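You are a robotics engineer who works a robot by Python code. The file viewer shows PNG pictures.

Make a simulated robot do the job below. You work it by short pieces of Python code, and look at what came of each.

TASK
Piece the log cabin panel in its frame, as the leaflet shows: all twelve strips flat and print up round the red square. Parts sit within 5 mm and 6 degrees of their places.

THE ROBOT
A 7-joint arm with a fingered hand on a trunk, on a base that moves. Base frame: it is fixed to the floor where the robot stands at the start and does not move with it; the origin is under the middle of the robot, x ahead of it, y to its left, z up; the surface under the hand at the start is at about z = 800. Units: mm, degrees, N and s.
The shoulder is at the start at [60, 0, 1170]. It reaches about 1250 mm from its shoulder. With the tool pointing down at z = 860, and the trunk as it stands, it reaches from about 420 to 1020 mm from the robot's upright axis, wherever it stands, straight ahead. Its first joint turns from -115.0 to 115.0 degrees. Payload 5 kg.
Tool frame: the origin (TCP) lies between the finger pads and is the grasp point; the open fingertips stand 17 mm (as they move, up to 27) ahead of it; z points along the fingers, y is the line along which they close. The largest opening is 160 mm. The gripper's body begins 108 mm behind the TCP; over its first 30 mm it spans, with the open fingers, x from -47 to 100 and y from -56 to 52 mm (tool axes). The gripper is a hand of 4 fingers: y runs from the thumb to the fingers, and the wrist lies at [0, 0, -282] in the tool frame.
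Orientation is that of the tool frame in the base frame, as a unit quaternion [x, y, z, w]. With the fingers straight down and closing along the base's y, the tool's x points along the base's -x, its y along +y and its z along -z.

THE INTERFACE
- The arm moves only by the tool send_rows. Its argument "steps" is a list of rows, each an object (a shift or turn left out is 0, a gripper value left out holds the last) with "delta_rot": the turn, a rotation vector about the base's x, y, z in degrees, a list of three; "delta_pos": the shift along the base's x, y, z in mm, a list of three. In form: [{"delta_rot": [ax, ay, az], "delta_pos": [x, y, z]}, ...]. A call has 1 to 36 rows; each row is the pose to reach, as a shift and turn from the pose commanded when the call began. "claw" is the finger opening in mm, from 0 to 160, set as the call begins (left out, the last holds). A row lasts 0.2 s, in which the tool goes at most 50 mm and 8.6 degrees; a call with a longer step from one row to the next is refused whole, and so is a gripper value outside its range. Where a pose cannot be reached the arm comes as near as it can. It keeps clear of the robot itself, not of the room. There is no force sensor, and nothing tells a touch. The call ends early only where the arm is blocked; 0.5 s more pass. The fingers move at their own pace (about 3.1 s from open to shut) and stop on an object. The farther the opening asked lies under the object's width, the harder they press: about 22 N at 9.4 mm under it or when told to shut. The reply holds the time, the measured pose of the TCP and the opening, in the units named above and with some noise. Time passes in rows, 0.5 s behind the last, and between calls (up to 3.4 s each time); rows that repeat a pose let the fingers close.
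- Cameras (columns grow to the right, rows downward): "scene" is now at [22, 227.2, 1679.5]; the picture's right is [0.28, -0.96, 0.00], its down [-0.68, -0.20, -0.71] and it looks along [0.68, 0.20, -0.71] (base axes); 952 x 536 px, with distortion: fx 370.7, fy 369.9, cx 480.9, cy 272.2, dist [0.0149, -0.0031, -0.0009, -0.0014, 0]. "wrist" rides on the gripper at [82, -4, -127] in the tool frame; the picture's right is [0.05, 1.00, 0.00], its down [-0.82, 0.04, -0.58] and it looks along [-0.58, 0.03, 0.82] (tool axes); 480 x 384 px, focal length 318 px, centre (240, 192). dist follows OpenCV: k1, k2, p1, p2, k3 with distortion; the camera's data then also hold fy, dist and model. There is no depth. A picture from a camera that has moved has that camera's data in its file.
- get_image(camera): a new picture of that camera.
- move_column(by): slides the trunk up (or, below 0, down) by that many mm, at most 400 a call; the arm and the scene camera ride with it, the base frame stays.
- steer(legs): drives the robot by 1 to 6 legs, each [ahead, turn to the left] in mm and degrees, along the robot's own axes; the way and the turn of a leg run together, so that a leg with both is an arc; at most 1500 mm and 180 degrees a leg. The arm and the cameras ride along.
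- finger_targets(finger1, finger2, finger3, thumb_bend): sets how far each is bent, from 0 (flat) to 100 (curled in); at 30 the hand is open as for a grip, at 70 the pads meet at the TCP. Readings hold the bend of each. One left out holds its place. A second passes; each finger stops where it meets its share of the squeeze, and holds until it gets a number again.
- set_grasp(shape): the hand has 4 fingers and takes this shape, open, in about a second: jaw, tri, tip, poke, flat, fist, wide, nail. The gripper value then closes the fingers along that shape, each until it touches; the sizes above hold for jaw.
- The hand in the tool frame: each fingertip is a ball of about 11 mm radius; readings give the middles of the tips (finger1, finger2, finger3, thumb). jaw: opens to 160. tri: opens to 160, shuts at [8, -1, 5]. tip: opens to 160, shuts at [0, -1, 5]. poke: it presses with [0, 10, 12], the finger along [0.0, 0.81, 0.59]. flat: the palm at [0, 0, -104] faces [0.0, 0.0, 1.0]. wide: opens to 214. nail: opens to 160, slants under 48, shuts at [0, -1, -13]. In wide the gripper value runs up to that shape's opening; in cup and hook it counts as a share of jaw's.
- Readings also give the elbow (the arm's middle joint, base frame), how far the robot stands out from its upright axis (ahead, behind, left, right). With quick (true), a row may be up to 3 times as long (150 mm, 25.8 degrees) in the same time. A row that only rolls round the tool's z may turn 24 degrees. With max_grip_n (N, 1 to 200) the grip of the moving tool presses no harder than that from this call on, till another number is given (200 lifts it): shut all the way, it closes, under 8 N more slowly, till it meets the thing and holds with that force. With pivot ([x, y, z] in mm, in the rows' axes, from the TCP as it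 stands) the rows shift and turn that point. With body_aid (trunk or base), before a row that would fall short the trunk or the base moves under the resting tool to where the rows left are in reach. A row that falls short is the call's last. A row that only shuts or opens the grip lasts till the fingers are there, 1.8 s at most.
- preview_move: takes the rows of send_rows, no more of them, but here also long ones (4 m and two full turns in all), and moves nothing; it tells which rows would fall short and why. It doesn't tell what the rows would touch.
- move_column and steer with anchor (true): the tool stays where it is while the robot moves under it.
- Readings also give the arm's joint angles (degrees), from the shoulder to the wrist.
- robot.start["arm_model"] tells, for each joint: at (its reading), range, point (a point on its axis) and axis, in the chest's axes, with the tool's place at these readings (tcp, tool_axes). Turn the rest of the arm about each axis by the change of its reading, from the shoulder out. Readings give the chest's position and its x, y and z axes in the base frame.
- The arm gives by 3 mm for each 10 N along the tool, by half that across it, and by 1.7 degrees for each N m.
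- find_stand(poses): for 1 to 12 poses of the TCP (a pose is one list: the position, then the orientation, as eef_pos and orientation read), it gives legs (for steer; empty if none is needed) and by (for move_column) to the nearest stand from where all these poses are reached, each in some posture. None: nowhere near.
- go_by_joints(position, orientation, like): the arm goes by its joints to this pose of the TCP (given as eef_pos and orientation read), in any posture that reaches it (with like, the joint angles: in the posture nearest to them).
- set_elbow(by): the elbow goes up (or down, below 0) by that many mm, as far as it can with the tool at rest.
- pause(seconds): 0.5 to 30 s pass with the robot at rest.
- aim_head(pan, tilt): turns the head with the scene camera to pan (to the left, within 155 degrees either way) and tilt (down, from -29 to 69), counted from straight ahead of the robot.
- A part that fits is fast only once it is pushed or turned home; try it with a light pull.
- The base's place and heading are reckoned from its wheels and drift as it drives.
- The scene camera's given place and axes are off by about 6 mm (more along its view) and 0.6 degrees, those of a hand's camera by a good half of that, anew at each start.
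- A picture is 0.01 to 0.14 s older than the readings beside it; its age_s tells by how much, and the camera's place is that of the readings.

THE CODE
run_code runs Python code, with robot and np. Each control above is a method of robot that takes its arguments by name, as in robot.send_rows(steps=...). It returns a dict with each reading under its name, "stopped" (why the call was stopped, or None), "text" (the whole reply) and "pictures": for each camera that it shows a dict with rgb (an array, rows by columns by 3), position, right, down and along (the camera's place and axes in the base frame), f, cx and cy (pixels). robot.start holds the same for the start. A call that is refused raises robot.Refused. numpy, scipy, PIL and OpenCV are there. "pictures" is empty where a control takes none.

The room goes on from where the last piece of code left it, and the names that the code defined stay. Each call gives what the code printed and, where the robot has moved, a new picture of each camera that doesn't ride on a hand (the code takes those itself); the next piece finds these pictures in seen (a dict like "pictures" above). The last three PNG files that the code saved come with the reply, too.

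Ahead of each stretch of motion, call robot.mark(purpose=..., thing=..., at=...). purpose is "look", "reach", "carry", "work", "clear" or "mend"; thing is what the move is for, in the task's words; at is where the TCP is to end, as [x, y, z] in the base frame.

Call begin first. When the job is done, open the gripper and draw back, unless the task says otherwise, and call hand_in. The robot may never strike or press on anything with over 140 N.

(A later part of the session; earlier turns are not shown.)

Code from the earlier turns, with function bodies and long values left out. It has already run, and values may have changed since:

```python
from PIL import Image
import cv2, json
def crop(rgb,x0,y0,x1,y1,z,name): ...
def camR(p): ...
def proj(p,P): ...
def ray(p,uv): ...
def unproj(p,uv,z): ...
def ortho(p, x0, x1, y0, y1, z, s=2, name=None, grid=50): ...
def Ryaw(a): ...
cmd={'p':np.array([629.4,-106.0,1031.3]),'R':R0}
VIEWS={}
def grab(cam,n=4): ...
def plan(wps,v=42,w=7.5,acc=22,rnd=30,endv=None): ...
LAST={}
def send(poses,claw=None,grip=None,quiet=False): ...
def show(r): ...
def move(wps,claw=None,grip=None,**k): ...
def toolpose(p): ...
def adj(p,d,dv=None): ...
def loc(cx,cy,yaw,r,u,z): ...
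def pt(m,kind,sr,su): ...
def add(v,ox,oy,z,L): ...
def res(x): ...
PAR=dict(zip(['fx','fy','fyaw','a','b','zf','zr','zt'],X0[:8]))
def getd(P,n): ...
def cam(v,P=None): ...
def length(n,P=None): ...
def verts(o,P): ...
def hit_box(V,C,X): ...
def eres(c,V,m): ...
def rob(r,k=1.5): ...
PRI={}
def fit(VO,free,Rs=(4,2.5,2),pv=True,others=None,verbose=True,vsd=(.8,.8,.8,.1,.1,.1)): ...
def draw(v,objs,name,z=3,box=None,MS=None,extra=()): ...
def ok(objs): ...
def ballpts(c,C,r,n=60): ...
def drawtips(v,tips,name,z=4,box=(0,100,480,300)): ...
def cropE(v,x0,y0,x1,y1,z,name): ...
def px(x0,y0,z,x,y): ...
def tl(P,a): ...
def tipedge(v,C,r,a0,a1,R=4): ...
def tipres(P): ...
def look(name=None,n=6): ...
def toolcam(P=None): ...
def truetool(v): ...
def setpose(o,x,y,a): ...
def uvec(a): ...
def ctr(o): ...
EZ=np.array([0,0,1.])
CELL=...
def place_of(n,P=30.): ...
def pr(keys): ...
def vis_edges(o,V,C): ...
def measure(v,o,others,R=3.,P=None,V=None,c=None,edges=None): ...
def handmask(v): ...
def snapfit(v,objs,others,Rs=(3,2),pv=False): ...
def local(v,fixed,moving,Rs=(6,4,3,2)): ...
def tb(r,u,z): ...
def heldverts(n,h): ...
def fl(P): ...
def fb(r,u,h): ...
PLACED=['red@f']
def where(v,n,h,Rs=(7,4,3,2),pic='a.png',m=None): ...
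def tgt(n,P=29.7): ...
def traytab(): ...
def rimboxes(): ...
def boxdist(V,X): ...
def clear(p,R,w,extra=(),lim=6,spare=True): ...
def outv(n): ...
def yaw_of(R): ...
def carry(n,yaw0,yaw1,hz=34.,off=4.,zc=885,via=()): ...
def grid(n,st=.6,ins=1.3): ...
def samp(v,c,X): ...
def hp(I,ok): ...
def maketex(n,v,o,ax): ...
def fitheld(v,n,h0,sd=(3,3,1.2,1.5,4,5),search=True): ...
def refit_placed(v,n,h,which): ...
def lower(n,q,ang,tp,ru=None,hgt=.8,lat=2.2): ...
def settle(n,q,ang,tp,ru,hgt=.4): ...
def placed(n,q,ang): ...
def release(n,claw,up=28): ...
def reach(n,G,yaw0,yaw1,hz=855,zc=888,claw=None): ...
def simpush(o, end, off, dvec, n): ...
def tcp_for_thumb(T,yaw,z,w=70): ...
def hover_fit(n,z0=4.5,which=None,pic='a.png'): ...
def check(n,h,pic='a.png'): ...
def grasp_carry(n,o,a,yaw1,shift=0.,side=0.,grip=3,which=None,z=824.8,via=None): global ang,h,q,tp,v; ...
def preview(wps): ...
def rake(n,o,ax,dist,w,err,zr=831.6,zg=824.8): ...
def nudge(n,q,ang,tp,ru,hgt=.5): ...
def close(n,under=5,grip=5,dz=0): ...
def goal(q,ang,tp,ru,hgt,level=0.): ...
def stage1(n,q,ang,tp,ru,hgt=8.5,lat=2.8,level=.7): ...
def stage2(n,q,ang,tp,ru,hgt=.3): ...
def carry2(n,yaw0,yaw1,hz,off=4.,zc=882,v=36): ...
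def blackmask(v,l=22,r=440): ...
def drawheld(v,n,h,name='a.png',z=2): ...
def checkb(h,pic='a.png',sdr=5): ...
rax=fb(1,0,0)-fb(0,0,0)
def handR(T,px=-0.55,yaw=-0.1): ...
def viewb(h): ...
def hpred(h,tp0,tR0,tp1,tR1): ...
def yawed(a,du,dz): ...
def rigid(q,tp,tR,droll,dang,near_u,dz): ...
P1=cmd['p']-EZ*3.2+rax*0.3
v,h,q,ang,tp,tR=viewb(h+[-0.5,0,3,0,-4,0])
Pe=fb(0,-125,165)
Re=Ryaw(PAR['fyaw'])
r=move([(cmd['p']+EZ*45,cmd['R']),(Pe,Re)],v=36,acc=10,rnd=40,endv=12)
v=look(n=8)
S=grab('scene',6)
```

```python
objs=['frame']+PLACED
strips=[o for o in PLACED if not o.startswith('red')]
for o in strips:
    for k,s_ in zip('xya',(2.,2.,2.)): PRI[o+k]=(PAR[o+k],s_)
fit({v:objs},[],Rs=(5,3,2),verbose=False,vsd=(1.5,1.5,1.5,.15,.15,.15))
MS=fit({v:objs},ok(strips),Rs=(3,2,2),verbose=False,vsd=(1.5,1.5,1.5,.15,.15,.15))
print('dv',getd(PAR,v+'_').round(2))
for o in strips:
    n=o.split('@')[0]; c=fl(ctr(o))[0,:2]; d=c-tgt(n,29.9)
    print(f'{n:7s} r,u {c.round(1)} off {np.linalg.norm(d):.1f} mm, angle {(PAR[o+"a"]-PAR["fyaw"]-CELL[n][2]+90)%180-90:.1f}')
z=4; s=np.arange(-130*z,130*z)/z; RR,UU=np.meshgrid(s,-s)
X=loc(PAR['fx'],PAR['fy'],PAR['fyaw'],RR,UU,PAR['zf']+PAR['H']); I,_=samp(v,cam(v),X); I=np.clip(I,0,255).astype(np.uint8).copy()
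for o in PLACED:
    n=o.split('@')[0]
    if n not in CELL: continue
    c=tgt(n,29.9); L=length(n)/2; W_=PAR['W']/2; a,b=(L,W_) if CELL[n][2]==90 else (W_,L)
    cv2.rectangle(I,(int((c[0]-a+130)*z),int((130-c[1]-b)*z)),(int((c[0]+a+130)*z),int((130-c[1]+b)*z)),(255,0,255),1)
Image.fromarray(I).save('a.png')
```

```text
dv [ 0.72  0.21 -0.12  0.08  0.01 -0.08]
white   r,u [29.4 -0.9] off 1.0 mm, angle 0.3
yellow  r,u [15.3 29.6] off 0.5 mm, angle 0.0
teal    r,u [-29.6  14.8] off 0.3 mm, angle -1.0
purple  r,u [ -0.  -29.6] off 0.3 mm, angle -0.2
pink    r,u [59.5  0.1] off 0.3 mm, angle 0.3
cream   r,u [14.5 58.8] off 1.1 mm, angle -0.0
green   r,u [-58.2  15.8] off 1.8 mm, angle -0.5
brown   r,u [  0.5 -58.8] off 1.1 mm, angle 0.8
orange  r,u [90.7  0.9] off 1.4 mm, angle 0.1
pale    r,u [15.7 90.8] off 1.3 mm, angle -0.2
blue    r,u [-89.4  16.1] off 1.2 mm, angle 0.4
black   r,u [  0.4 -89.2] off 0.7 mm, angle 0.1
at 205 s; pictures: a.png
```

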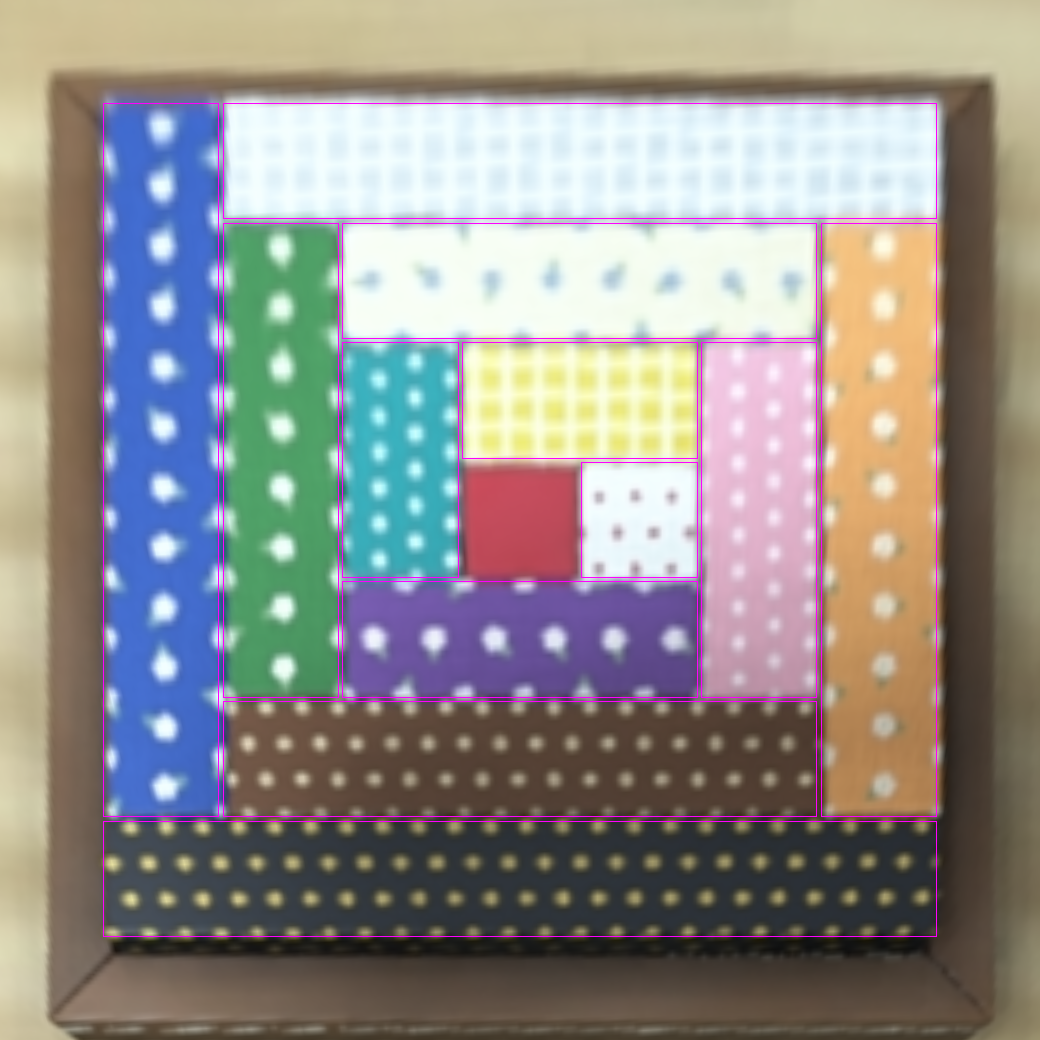

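Request:
hand_in()

```text
Handed in.
```

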